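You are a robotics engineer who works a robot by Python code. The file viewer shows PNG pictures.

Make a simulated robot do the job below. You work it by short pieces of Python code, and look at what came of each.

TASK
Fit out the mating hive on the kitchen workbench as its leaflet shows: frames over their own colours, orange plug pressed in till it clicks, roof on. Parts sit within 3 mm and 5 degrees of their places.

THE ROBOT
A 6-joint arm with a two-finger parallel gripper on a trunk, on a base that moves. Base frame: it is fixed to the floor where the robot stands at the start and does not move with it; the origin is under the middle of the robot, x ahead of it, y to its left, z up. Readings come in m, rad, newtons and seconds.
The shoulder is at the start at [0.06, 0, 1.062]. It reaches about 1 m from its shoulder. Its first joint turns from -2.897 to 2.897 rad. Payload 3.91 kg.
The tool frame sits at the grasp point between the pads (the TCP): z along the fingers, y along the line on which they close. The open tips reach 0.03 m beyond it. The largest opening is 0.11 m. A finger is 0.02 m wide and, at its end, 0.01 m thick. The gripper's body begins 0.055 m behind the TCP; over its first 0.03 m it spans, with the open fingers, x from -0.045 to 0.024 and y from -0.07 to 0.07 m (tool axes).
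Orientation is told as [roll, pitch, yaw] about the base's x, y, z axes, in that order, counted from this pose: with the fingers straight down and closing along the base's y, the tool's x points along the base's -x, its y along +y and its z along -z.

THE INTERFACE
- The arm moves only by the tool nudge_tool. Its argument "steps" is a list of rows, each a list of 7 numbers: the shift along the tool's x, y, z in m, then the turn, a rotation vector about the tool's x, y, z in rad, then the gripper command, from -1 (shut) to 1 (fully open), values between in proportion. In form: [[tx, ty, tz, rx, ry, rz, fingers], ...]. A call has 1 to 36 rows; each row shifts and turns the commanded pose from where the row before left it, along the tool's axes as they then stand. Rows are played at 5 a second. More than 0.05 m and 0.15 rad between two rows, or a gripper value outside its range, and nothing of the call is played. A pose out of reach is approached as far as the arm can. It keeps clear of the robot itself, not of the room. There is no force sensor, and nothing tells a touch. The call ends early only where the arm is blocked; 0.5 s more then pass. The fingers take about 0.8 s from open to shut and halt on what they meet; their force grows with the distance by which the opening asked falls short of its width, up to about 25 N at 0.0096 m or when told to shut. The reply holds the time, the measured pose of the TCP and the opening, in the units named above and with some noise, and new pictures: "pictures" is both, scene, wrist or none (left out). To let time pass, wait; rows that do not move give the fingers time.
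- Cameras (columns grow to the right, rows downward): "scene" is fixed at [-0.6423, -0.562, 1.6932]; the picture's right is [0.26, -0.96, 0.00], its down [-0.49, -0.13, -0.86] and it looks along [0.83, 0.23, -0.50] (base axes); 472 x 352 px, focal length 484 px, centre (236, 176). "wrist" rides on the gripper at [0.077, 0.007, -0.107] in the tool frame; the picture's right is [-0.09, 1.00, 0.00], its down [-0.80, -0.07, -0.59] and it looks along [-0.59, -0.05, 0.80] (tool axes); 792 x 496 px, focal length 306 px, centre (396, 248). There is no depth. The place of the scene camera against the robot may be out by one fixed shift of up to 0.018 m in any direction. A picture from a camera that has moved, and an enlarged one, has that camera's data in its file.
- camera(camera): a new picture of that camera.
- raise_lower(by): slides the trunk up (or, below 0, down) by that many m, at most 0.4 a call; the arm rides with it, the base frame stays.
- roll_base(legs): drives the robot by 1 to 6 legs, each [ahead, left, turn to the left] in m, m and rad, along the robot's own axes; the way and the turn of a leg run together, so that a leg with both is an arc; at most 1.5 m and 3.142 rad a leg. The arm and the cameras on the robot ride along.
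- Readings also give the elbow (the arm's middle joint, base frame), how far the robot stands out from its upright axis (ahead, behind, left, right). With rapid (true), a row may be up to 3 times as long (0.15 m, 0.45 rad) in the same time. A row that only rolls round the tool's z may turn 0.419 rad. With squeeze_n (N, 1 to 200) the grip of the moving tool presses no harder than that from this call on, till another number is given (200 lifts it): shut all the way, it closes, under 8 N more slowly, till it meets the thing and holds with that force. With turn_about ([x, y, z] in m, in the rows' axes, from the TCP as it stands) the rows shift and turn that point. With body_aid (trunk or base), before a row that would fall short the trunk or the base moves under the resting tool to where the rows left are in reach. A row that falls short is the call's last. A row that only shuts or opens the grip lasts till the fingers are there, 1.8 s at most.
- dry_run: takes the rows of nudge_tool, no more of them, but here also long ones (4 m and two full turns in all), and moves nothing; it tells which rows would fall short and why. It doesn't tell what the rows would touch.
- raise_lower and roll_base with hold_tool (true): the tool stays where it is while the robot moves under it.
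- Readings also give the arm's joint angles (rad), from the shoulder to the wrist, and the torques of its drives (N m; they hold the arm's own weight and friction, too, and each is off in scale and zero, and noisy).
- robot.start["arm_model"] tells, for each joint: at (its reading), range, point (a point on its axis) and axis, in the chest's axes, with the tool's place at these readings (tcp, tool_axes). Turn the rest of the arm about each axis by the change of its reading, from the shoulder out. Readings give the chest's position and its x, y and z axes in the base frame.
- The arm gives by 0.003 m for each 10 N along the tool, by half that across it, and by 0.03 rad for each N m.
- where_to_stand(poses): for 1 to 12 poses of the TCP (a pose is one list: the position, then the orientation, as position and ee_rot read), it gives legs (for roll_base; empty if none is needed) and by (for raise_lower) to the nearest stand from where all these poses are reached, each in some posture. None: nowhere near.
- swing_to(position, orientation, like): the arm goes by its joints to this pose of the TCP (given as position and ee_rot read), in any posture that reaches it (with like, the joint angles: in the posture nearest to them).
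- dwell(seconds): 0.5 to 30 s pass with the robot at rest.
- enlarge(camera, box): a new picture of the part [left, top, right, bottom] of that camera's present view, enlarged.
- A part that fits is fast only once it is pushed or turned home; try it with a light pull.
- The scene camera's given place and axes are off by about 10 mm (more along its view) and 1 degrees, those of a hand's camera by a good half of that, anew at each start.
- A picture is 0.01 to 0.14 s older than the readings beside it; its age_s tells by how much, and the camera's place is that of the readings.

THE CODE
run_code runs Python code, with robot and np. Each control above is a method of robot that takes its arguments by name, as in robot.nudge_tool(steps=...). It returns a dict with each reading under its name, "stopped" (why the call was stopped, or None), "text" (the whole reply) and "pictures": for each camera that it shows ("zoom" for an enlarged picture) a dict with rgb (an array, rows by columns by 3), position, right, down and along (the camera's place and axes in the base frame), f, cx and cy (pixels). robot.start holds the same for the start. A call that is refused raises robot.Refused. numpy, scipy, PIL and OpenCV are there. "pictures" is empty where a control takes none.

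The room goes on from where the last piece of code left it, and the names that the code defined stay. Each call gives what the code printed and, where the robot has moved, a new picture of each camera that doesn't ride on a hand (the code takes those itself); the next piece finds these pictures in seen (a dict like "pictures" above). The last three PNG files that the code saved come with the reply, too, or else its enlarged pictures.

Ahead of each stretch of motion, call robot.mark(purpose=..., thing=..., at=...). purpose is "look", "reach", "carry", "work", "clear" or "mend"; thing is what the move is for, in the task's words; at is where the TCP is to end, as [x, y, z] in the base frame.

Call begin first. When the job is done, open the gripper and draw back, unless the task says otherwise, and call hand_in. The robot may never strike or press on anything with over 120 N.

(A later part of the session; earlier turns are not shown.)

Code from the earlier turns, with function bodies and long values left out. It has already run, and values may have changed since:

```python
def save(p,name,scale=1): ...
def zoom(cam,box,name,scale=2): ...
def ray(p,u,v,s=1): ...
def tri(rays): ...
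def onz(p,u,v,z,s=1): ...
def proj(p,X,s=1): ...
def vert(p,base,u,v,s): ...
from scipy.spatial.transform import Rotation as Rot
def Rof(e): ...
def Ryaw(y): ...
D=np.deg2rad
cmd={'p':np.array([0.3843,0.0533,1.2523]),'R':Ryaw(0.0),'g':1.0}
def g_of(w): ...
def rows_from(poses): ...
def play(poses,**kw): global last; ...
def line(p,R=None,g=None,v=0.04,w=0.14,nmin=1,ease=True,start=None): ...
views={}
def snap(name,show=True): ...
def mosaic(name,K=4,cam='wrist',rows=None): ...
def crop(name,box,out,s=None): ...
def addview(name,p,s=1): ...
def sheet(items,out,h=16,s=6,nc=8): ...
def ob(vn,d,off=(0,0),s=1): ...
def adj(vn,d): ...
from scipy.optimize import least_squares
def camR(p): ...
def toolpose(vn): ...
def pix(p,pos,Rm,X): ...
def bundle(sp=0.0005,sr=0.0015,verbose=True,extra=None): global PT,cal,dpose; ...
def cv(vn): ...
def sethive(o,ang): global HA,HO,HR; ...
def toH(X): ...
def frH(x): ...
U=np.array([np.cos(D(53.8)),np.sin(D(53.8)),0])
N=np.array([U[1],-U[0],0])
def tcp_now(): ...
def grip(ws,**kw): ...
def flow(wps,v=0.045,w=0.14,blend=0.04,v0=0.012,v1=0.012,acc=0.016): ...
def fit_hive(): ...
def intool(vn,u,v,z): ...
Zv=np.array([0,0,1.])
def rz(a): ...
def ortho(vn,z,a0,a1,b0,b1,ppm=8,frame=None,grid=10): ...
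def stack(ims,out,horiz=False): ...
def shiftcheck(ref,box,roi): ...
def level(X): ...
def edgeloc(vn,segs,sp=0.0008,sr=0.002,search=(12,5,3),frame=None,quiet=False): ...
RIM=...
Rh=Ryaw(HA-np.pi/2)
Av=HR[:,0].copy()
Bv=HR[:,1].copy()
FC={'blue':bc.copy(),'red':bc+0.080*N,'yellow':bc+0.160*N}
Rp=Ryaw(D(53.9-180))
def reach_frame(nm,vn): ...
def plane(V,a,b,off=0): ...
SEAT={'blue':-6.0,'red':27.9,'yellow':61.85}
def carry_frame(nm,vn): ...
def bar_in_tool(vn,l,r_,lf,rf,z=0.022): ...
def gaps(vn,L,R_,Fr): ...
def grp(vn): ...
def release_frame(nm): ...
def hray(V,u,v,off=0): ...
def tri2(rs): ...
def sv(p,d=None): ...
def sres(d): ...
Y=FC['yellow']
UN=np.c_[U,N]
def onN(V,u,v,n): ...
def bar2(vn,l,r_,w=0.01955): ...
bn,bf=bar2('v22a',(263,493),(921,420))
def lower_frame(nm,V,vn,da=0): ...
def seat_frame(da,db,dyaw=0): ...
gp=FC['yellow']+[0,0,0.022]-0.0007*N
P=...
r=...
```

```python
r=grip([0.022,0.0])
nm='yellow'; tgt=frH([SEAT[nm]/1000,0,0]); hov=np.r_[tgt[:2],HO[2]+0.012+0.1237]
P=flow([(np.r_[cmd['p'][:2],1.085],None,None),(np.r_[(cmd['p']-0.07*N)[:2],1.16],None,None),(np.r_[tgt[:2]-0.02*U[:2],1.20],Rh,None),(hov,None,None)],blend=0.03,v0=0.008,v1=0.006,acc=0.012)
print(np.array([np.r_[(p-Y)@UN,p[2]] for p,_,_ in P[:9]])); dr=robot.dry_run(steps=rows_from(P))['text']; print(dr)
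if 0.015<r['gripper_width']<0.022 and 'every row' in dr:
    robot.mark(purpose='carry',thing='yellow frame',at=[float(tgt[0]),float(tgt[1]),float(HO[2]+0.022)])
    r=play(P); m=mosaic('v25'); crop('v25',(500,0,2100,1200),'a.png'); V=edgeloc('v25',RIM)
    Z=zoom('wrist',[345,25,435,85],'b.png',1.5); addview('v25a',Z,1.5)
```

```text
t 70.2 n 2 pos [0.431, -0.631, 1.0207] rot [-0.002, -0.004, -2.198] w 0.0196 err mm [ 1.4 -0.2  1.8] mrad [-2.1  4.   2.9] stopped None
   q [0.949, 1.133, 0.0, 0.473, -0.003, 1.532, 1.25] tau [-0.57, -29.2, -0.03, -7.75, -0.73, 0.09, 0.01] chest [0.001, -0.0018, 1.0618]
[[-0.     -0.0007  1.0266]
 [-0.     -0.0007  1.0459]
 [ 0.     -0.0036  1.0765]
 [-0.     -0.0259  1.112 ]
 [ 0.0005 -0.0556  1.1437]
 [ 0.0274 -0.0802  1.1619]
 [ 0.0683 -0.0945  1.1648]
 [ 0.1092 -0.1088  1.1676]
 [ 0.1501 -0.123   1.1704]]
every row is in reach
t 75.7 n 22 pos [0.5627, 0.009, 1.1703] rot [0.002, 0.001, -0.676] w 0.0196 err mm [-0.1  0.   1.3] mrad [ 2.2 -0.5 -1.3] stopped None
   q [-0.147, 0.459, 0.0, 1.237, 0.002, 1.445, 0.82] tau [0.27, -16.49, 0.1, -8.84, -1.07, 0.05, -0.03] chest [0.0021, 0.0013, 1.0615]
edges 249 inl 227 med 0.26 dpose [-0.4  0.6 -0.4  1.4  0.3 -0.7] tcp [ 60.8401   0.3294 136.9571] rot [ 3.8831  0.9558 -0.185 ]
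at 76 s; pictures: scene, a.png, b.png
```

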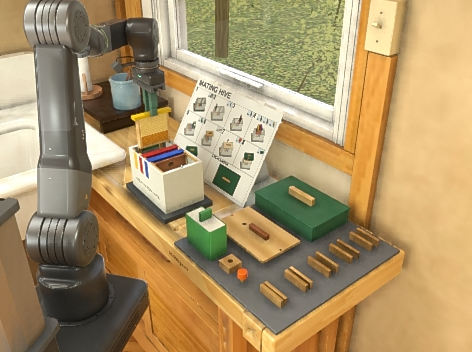

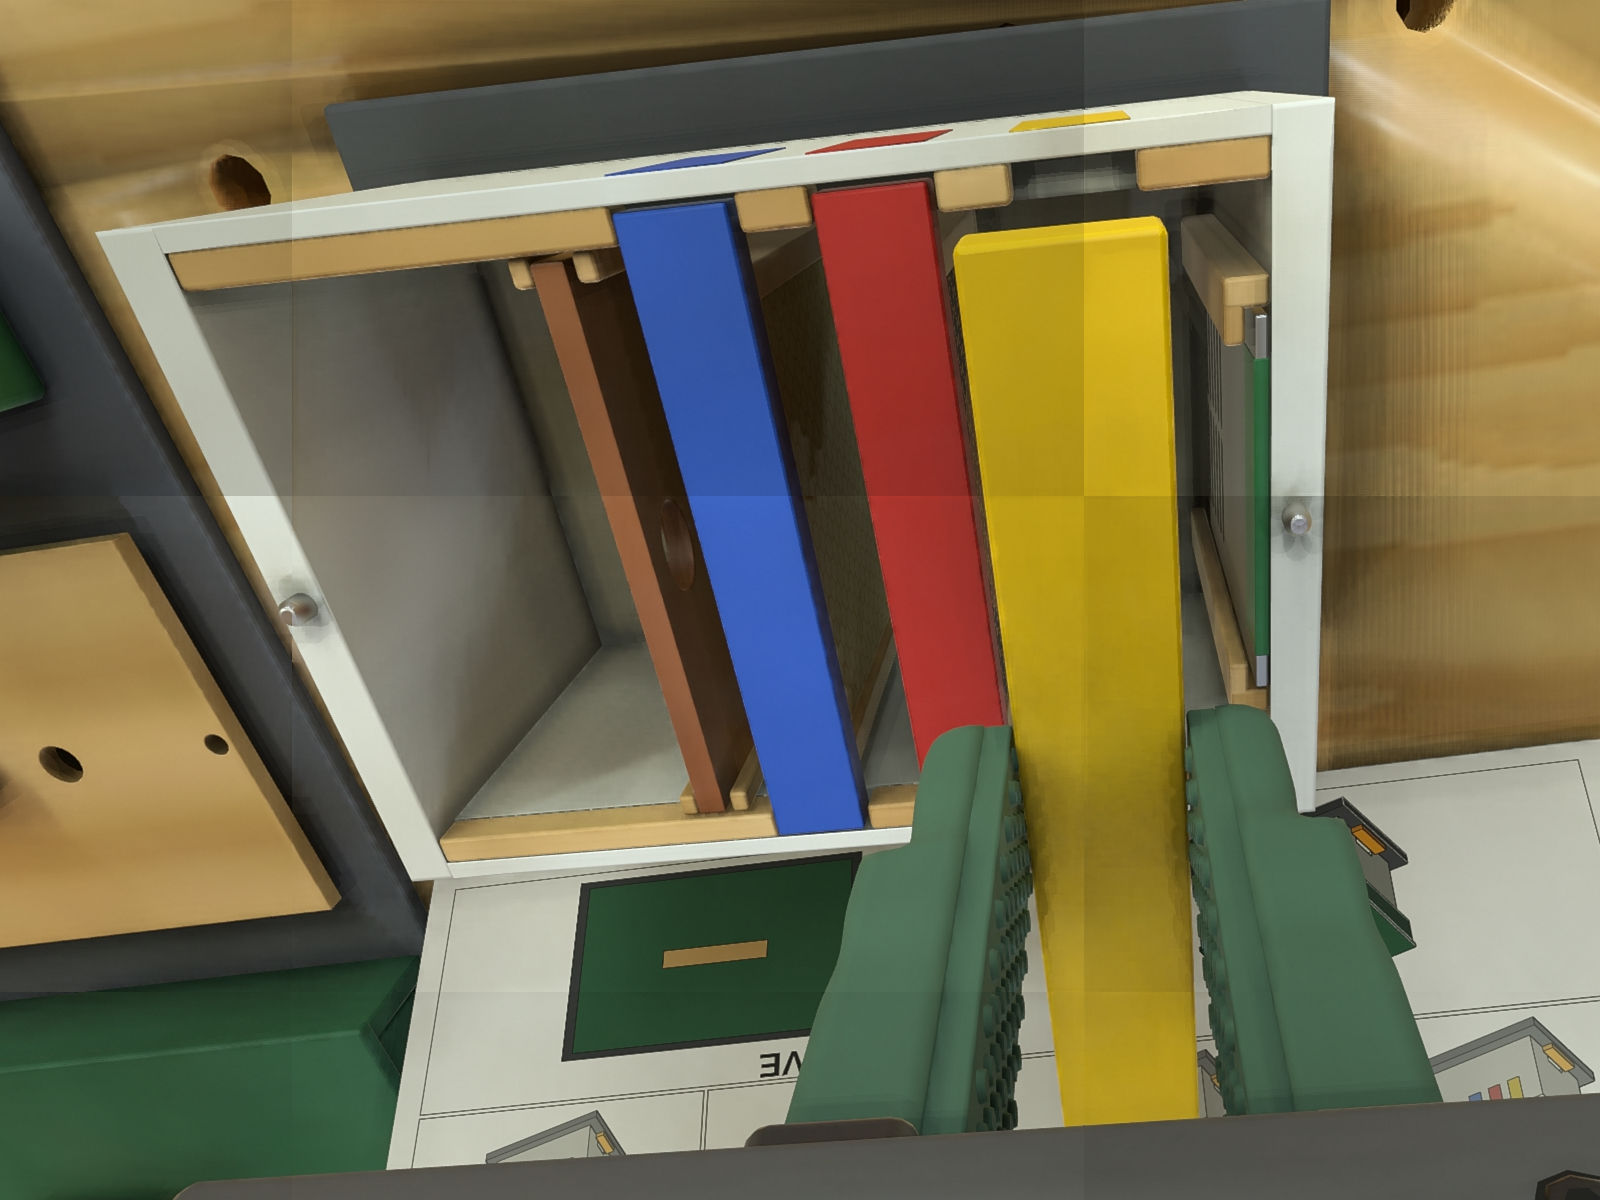

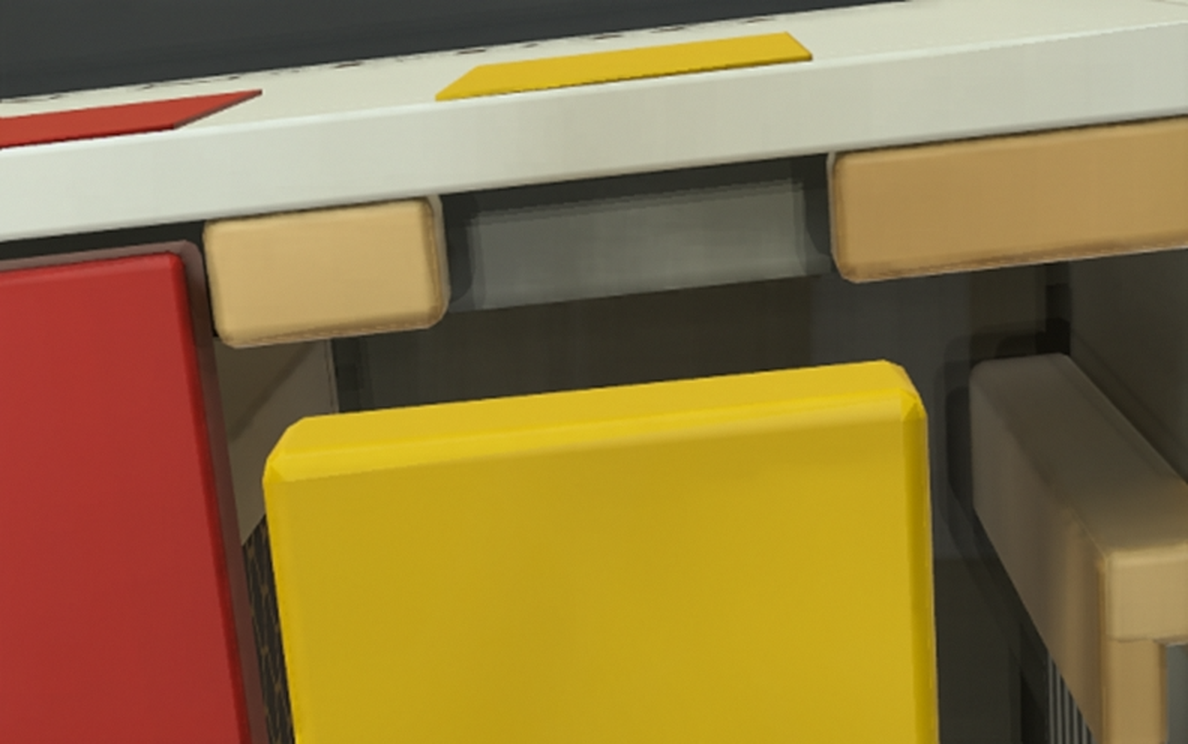

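```python
bn,bf=bar2('v25a',(261,470),(926,397))
lower_frame('yellow',V,'v26',-0.0004)
```

```text
near [59.849   0.3277 22.0694] far [-60.151   -0.3277  22.0694]
corr [ 0.5561 -0.4104]
t 77.5 n 7 pos [0.5635, 0.0099, 1.0691] rot [0.002, 0.001, -0.676] w 0.0196 err mm [ 0.6  0.2 -0.3] mrad [ 2.2 -0.5 -1.3] stopped None
   q [-0.147, 0.55, 0.0, 1.401, 0.002, 1.189, 0.82] tau [0.38, -18.31, -0.08, -8.05, -0.99, 0.03, -0.01] chest [0.0022, 0.0014, 1.0615]
at 77 s; pictures: scene, b.png
```

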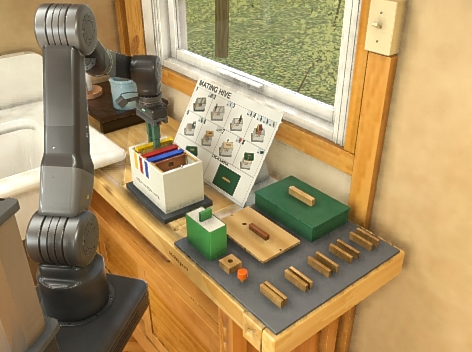

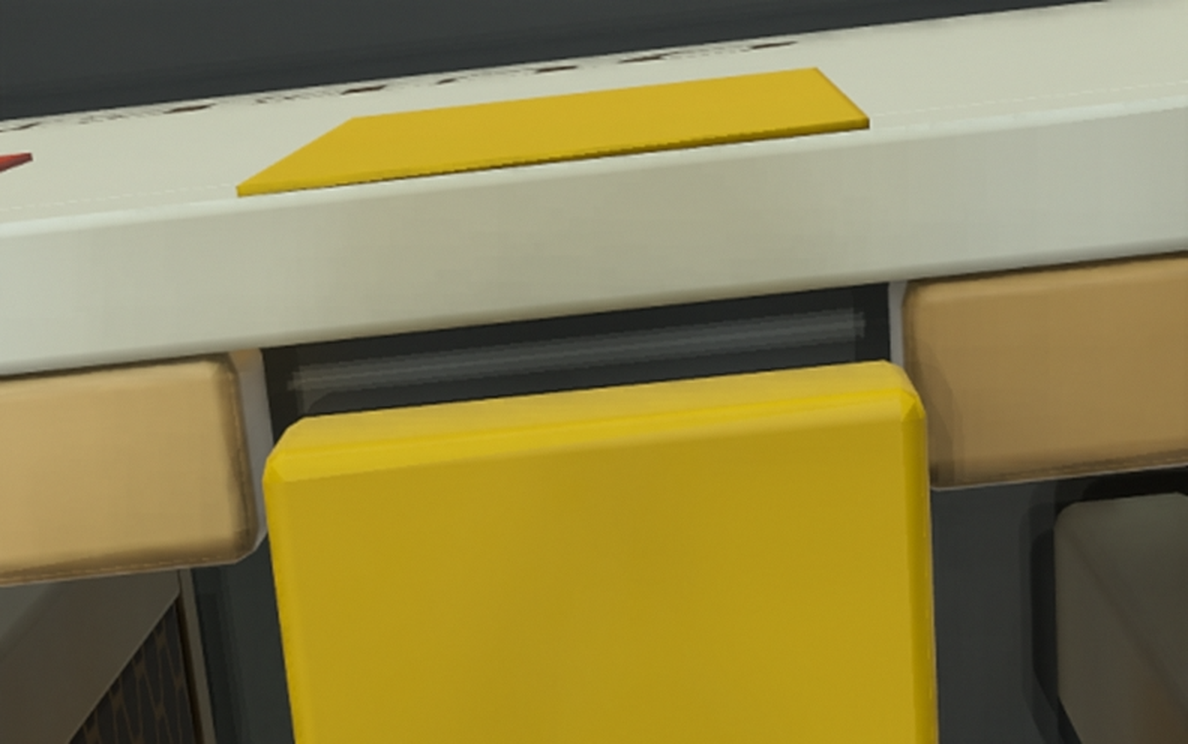

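```python
gaps('v26a',(239,400),(905,340),(600,312))
crop('v2',(1550,0,2200,620),'a.png',2)
crop('v1',(850,480,1380,850),'b.png',2.5)
crop('v0p',(130,0,750,340),'c.png',2)
```

```text
seat [ 49.6063 -60.4876  -1.    ] [ 71.2903 -60.2158  -1.    ] front [ 61.5754 -61.9142   0.    ] bar near [ 61.3498 -59.9416  14.3749] far [60.5703 60.0576 14.266 ]
need a -0.9014899002927237  need b -0.9725407034833609  far-near a -0.7794724190078597
at 77 s; pictures: a.png, b.png, c.png
```

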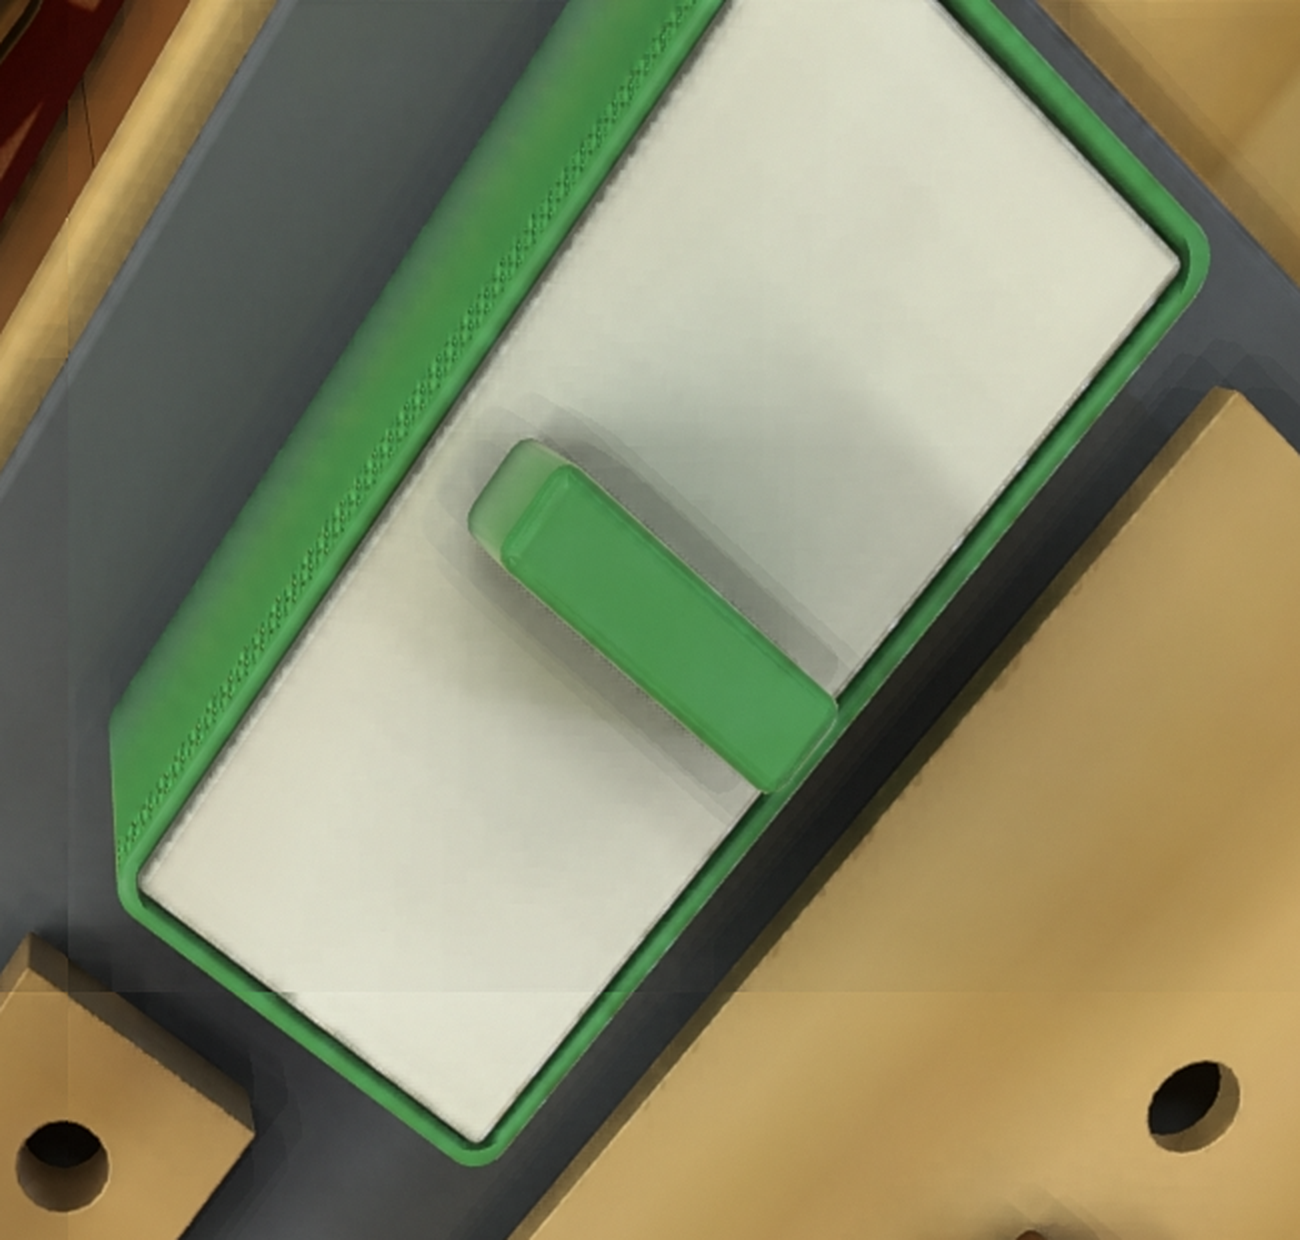

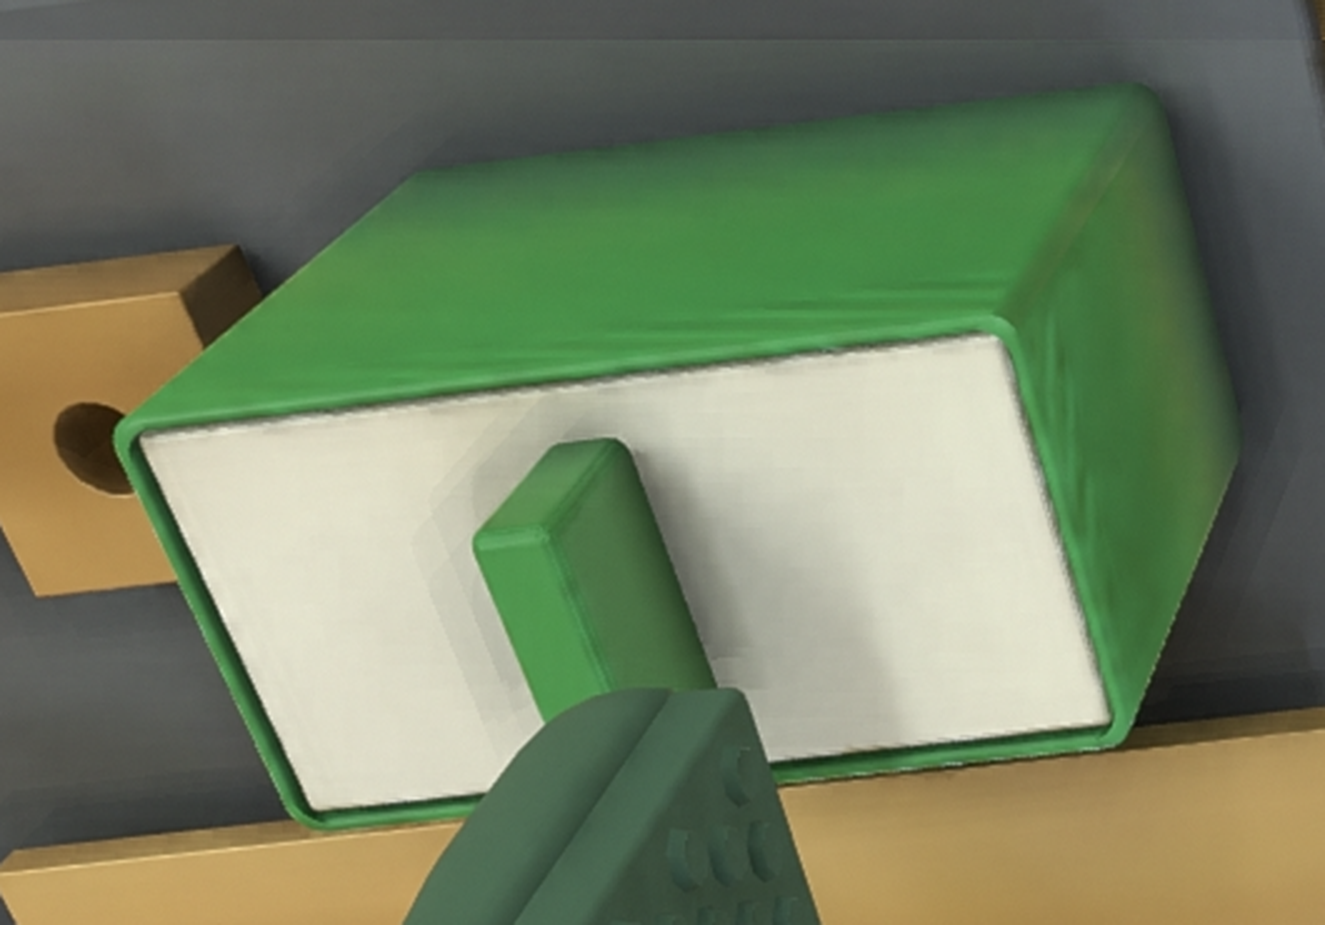

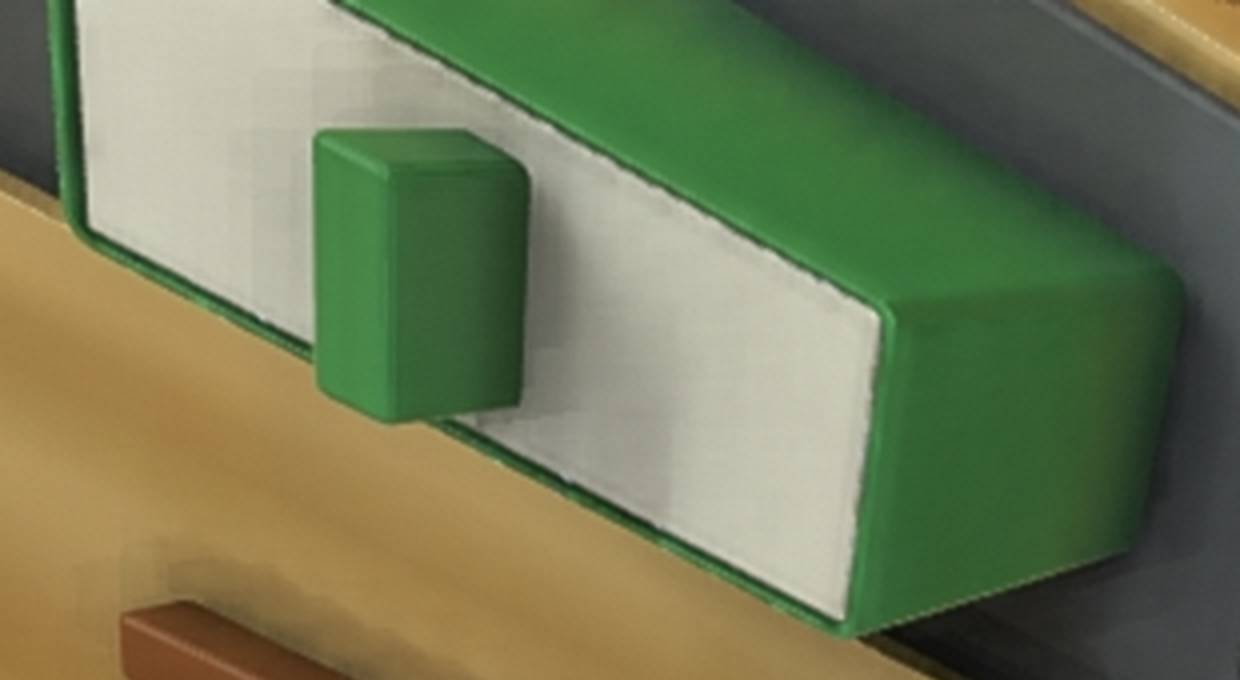

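```python
seat_frame(-0.0005,-0.0009,0.002)
f2=lambda u,v:(1550+u/2,v/2); f1=lambda u,v:(850+u/2.5,480+v/2.5); f0=lambda u,v:(130+u/2,v/2)
FP={}
for k,o_ in {'FR':[('v2',f2(138,884)),('v1',f1(138,436))],'BR':[('v2',f2(481,1144)),('v1',f1(315,812)),('v0p',f0(89,229))],'BL':[('v2',f2(1183,264)),('v1',f1(1111,721)),('v0p',f0(843,622))],'FL':[('v1',f1(999,334)),('v0p',f0(879,314))],
   'hFR':[('v2',f2(503,562)),('v1',f1(475,545)),('v0p',f0(315,135))],'hFL':[('v2',f2(567,467)),('v1',f1(546,535)),('v0p',f0(392,172))],'hBL':[('v2',f2(838,708)),('v0p',f0(389,424))],'hBR':[('v2',f2(767,795)),('v0p',f0(317,388))]}.items():
    X,rr=tri([ray(cv(v),*q) for v,q in o_]); FP[k]=X; print(k,X,rr*1000)
fc=np.mean([FP[k] for k in('FR','BR','BL','FL')],0); d=(FP['FL']+FP['BL']-FP['FR']-FP['BR'])/2; d2=(FP['BR']+FP['BL']-FP['FR']-FP['FL'])/2
print(fc,np.linalg.norm(d),np.linalg.norm(d2),np.degrees(np.arctan2(d[1],d[0])),np.degrees(np.arctan2(d2[1],d2[0])))
hc=np.mean([FP[k] for k in('hFR','hBR','hBL','hFL')],0); print(hc,[(FP[k]-fc)@UN for k in('hFR','hBR','hBL','hFL')])
frF=lambda x: fc+np.asarray(x)@np.array([U,N,Zv])
stack([ortho(v,0,-60,60,-35,35,8,frame=frF) for v in('v2','v1')],'c.png')
```

```text
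t 78.6 n 5 pos [0.5621, 0.0086, 1.0571] rot [0.004, -0.001, -0.676] w 0.0196 err mm [ 0.2 -1.3  2.7] mrad [ 2.5 -3.3 -3.3] stopped None
   q [-0.147, 0.564, 0.0, 1.421, 0.002, 1.155, 0.82] tau [0.67, -15.58, 0.04, -6.2, -0.63, -0.05, 0.0] chest [0.0017, 0.0014, 1.0616]
[515.6608 110.1113]
FR [ 0.2547 -0.2623  0.9849] [0.0168 0.0168]
BR [ 0.294  -0.2909  0.9852] [0.0625 0.0417 0.0926]
BL [ 0.3536 -0.2094  0.9846] [0.0822 0.0587 0.0665]
FL [ 0.3143 -0.1797  0.9869] [0.2018 0.2018]
hFR [ 0.288  -0.2298  1.0096] [0.3703 0.3132 0.0968]
hFL [ 0.2928 -0.2224  1.01  ] [0.161  0.4594 0.3282]
hBL [ 0.3204 -0.2423  1.0101] [0.0239 0.0239]
hBR [ 0.3152 -0.2499  1.0095] [0.2136 0.2136]
[ 0.3041 -0.2356  0.9854] 0.10150912445712201 0.0489337823862971 54.00447855237079 -36.58374392761107
[ 0.3041 -0.2361  1.0098] [array([-0.0048, -0.0164]), array([-0.0051,  0.0174]), array([0.0042, 0.0171]), array([ 0.0039, -0.0169])]
at 79 s; pictures: scene, b.png, a.png, c.png
```

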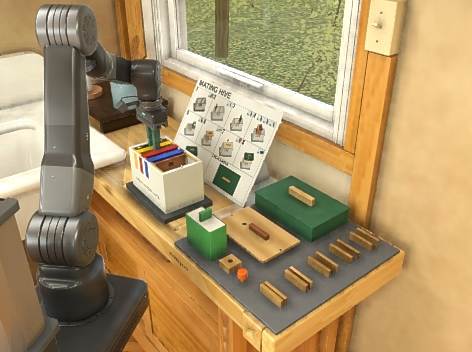

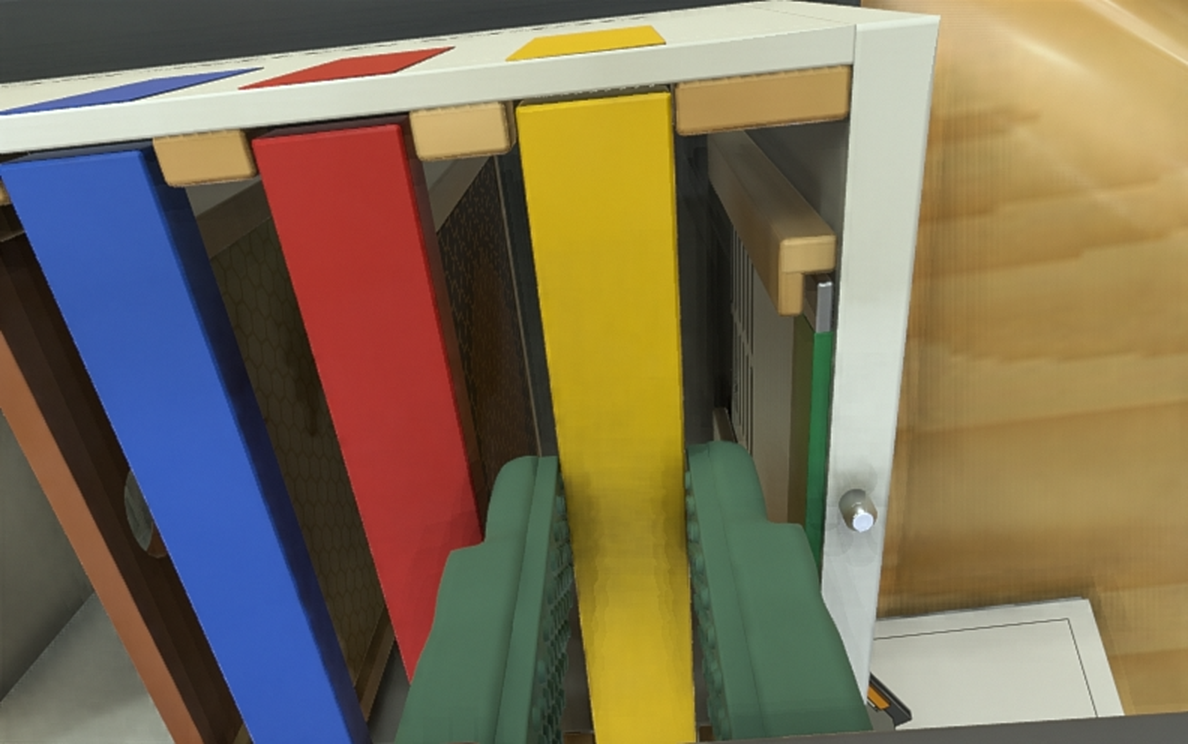

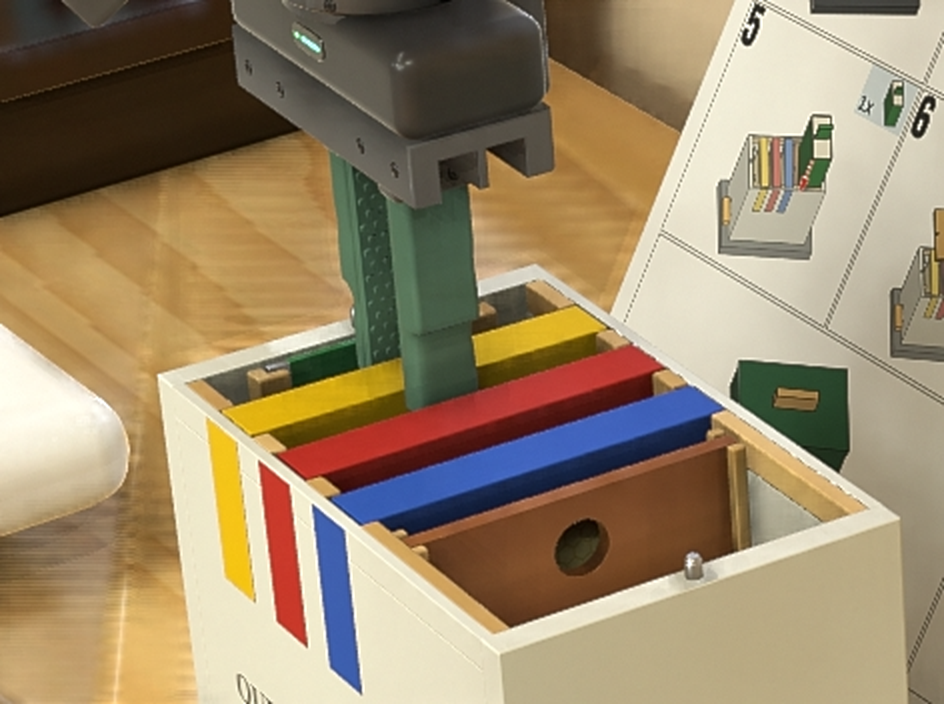

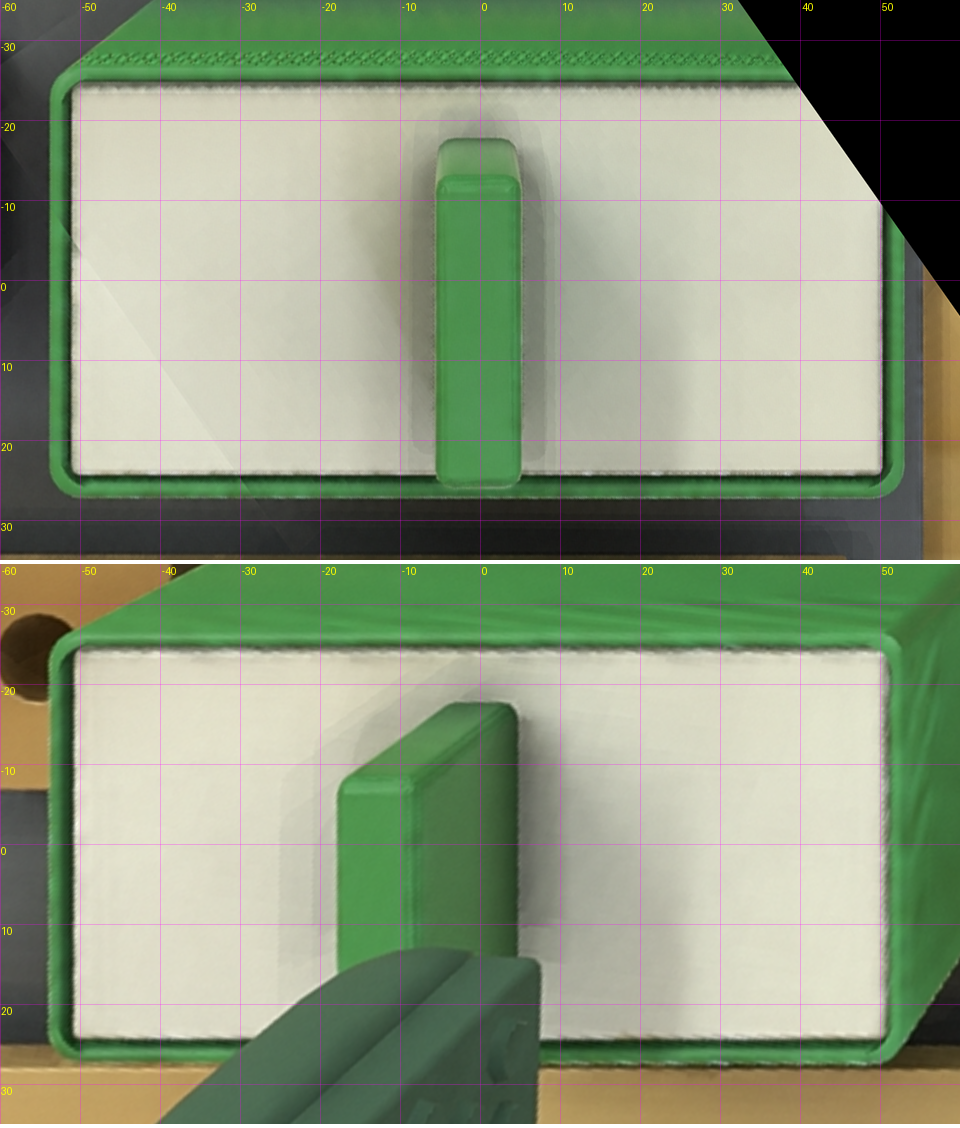

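```python
r=release_frame('yellow')
gp=np.array([0.3040,-0.2360,1.0220]); Rf=Ryaw(D(53.9-90))
robot.mark(purpose='reach',thing='feeder (green box, leaflet step 5)',at=[float(x) for x in gp])
P=flow([(np.r_[cmd['p'][:2],1.11],None,None),(np.r_[gp[:2],1.10],Rf,g_of(0.03)),(gp,None,None)],blend=0.03,v0=0.010,v1=0.007,acc=0.013)
if r['gripper_width']>0.021:
    r=play(P); m=mosaic('v27'); crop('v27',(0,0,3168,1200),'a.png',0.6)
Z=zoom('scene',[125,125,205,195],'b.png',2)
```

```text
t 79.4 n 1 pos [0.5623, 0.0093, 1.0531] rot [0.002, 0.001, -0.676] w 0.0225 err mm [ 0.4 -0.6 -1.3] mrad [ 2.2 -0.5 -3.3] stopped None
   q [-0.147, 0.565, 0.0, 1.424, 0.003, 1.15, 0.82] tau [-0.15, -17.47, -0.01, -6.95, -0.93, 0.16, 0.02] chest [0.0022, 0.0014, 1.0614]
t 83.2 n 14 pos [0.3038, -0.2375, 1.0231] rot [-0.002, 0.0, -0.633] w 0.0298 err mm [-0.2 -1.5  1.1] mrad [-1.6  1.2 -2.9] stopped None
   q [0.576, 0.297, 0.0, 1.934, -0.003, 0.909, 0.059] tau [-0.08, -9.76, 0.26, -5.75, -0.81, 0.03, 0.02] chest [0.0001, -0.0002, 1.0629]
at 83 s; pictures: scene, a.png, b.png
```

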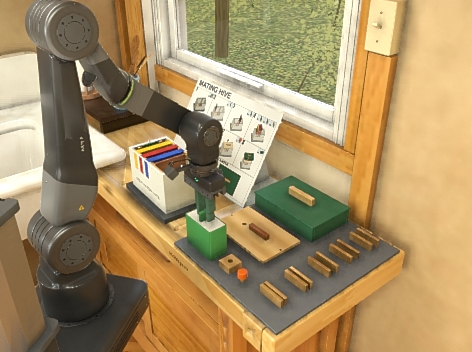

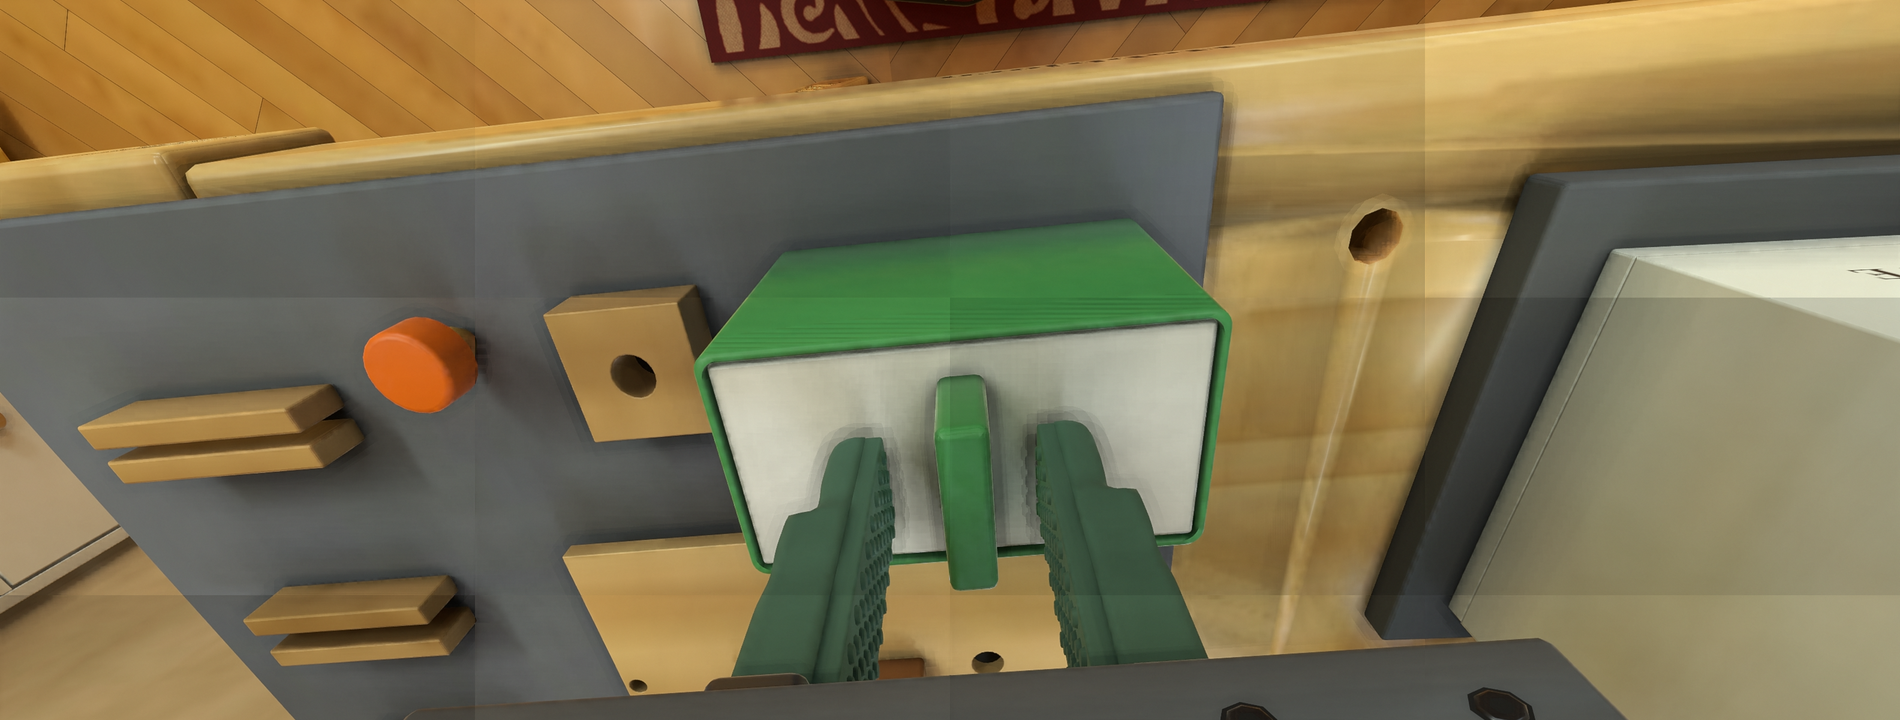

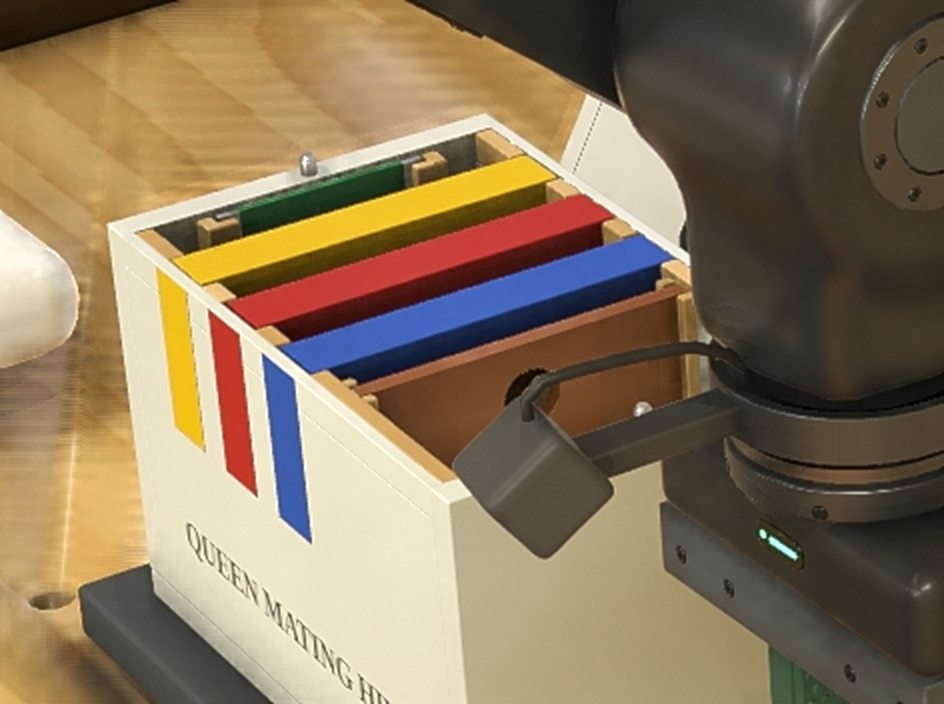

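```python
r=grip([0.014,0.0])
Rh2=Ryaw(HA-np.pi)
tgt=frH([-0.0662,0,0]); hov=np.r_[tgt[:2],HO[2]+0.014+0.126]
P=flow([(np.r_[cmd['p'][:2],1.19],None,None),(np.r_[tgt[:2]-0.015*U[:2],1.20],Rh2,None),(hov,None,None)],blend=0.045,v0=0.008,v1=0.006,acc=0.013)
dr=robot.dry_run(steps=rows_from(P))['text']; print(dr)
if 0.007<r['gripper_width']<0.012 and 'every row' in dr:
    robot.mark(purpose='carry',thing='feeder (green box, leaflet step 5)',at=[float(tgt[0]),float(tgt[1]),float(HO[2]+0.007)])
    r=play(P); m=mosaic('v28'); crop('v28',(700,0,2500,1200),'a.png')
    Z=zoom('scene',[140,110,220,180],'b.png',2.5); addview('s28',Z,2.5)
```

```text
t 84.4 n 2 pos [0.3041, -0.2379, 1.0234] rot [-0.002, 0.0, -0.633] w 0.0097 err mm [ 0.1 -1.9  1.4] mrad [-1.6  1.2 -2.9] stopped None
   q [0.576, 0.297, 0.0, 1.932, -0.003, 0.911, 0.059] tau [-0.18, -10.03, -0.05, -4.94, -0.55, 0.22, 0.01] chest [0.0, -0.0004, 1.0629]
every row is in reach
t 89.4 n 19 pos [0.483, -0.0906, 1.1732] rot [-0.001, 0.002, -2.242] w 0.0097 err mm [ 0.1  0.4 -0.1] mrad [ 2.2 -0.5  3.5] stopped None
   q [0.061, 0.3, 0.0, 1.436, 0.002, 1.403, 2.182] tau [0.75, -14.35, -0.12, -9.79, -1.28, 0.02, -0.08] chest [0.0014, -0.0004, 1.0616]
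at 89 s; pictures: scene, a.png, b.png
```

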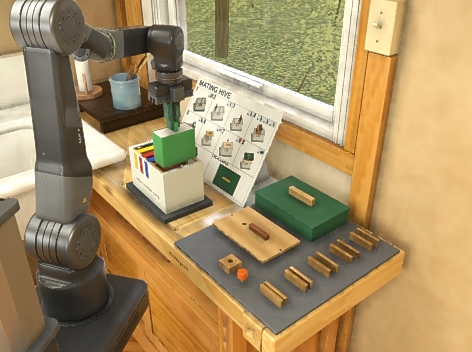

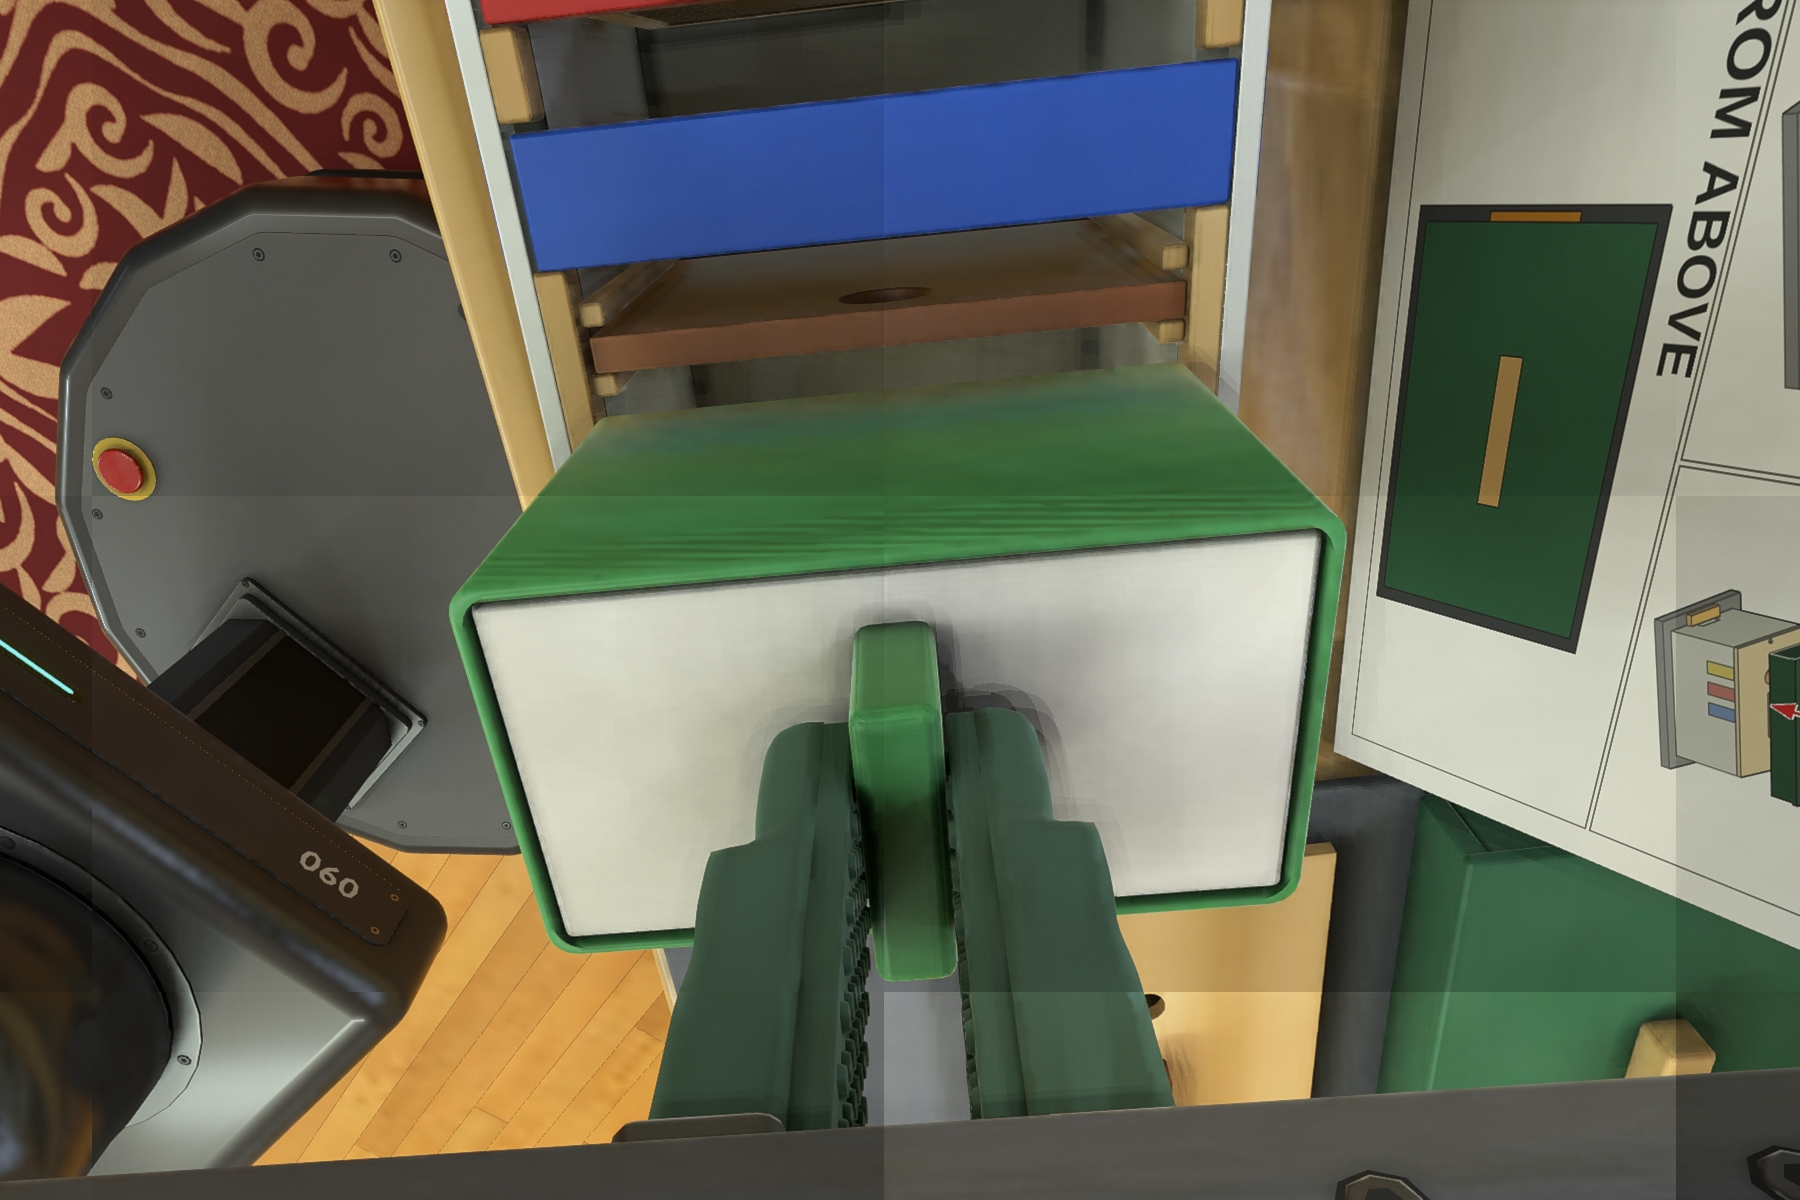

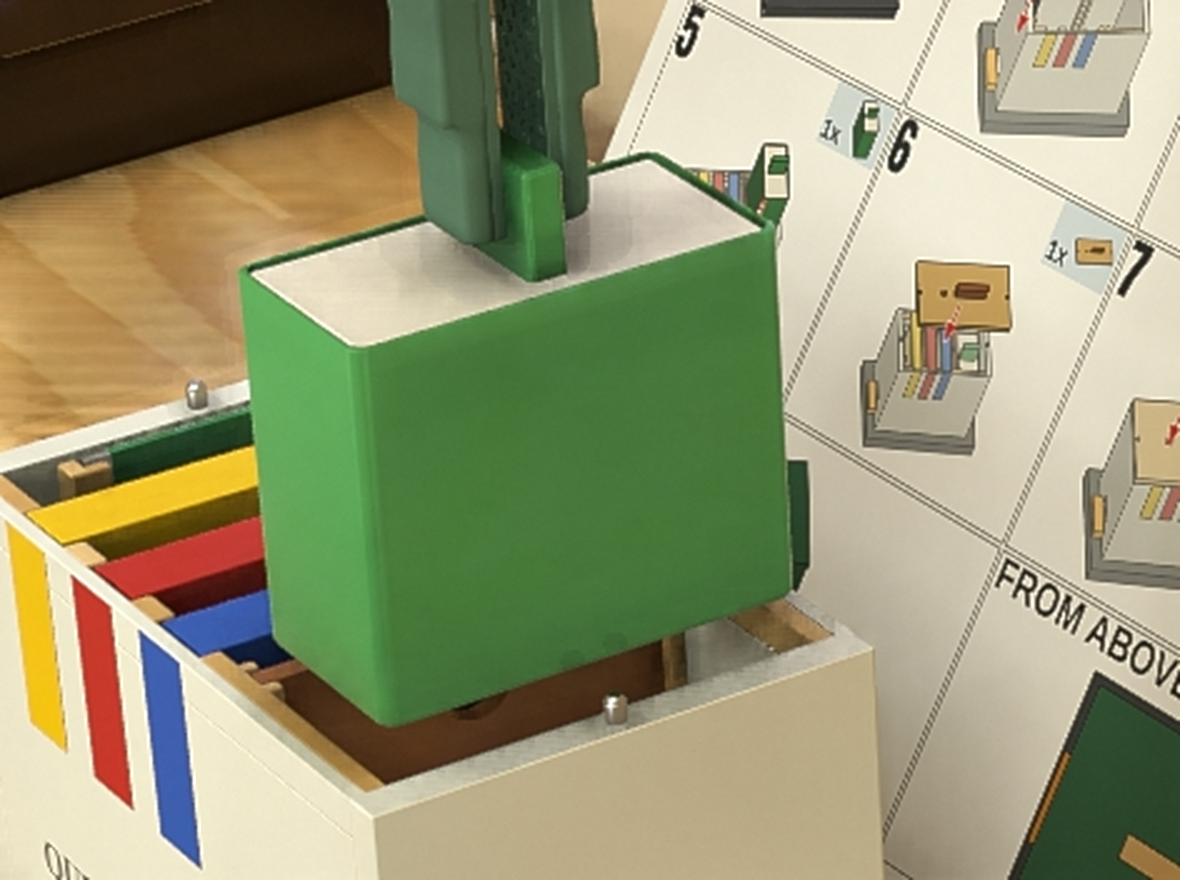

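```python
q=[(700+472,606),(700+1321,530),(700+1280,885),(700+568,936)]
def pnp_tool(vn,q,M,x0):
    def res(x): return (pix(views[vn],cal[0],cal[1],x[:3]+np.array(M)@Rot.from_rotvec(x[3:]).as_matrix().T)-np.array(q)).ravel()
    s=least_squares(res,x0,x_scale=0.01); print('in tool',s.x*1000,'res',np.round(s.fun,1)); return s.x
fx=pnp_tool('v28',q,[[.02445,-.0507,0],[.02445,.0507,0],[-.02445,.0507,0],[-.02445,-.0507,0]],[0,0,.038,0,0,0])
print([intool('v28',*x,fx[2])*1000 for x in q])
print('foot',[intool('v28',700+u,v,fx[2]+0.0885)*1000 for u,v in [(610,417),(884,391),(1180,364)]])
A=cv('v28'); print('tcp',toH(A['tp'])*1000,Rot.from_matrix(A['tR']@Rh2.T).as_rotvec()*1000)
print('foot in hive',[toH(A['tp']+A['tR']@intool('v28',700+u,v,fx[2]+0.0885))*1000 for u,v in [(610,417),(884,391),(1180,364)]])
stack([ortho('v28',-2,-50,25,-70,-40,12),ortho('v28',-2,-50,25,40,70,12),ortho('v13',-2,-50,25,-70,-40,12)],'a.png')
```

```text
in tool [ 0.3495 -0.0292 38.8727 -7.7236  0.547  -3.2016] res [-0.8 -0.7  0.6 -0.5 -1.6  0.7  1.9  0.7]
[array([ 24.671 , -50.5903,  38.8727]), array([24.7749, 50.6581, 38.8727]), array([-24.0831,  51.0799,  38.8727]), array([-23.8509, -50.7388,  38.8727])]
foot [array([ 27.2253, -49.1512, 127.3727]), array([ 27.1675,  -0.3101, 127.3727]), array([ 26.9349,  51.1925, 127.3727])]
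tcp [-66.2571  -1.2035 140.6061] [ 2.2501 -0.5354  1.523 ]
foot in hive [array([-38.8405, -50.5221,  13.3392]), array([-38.8239,  -1.6809,  13.2909]), array([-38.978 ,  49.8219,  13.2397])]
at 89 s; pictures: a.png
```

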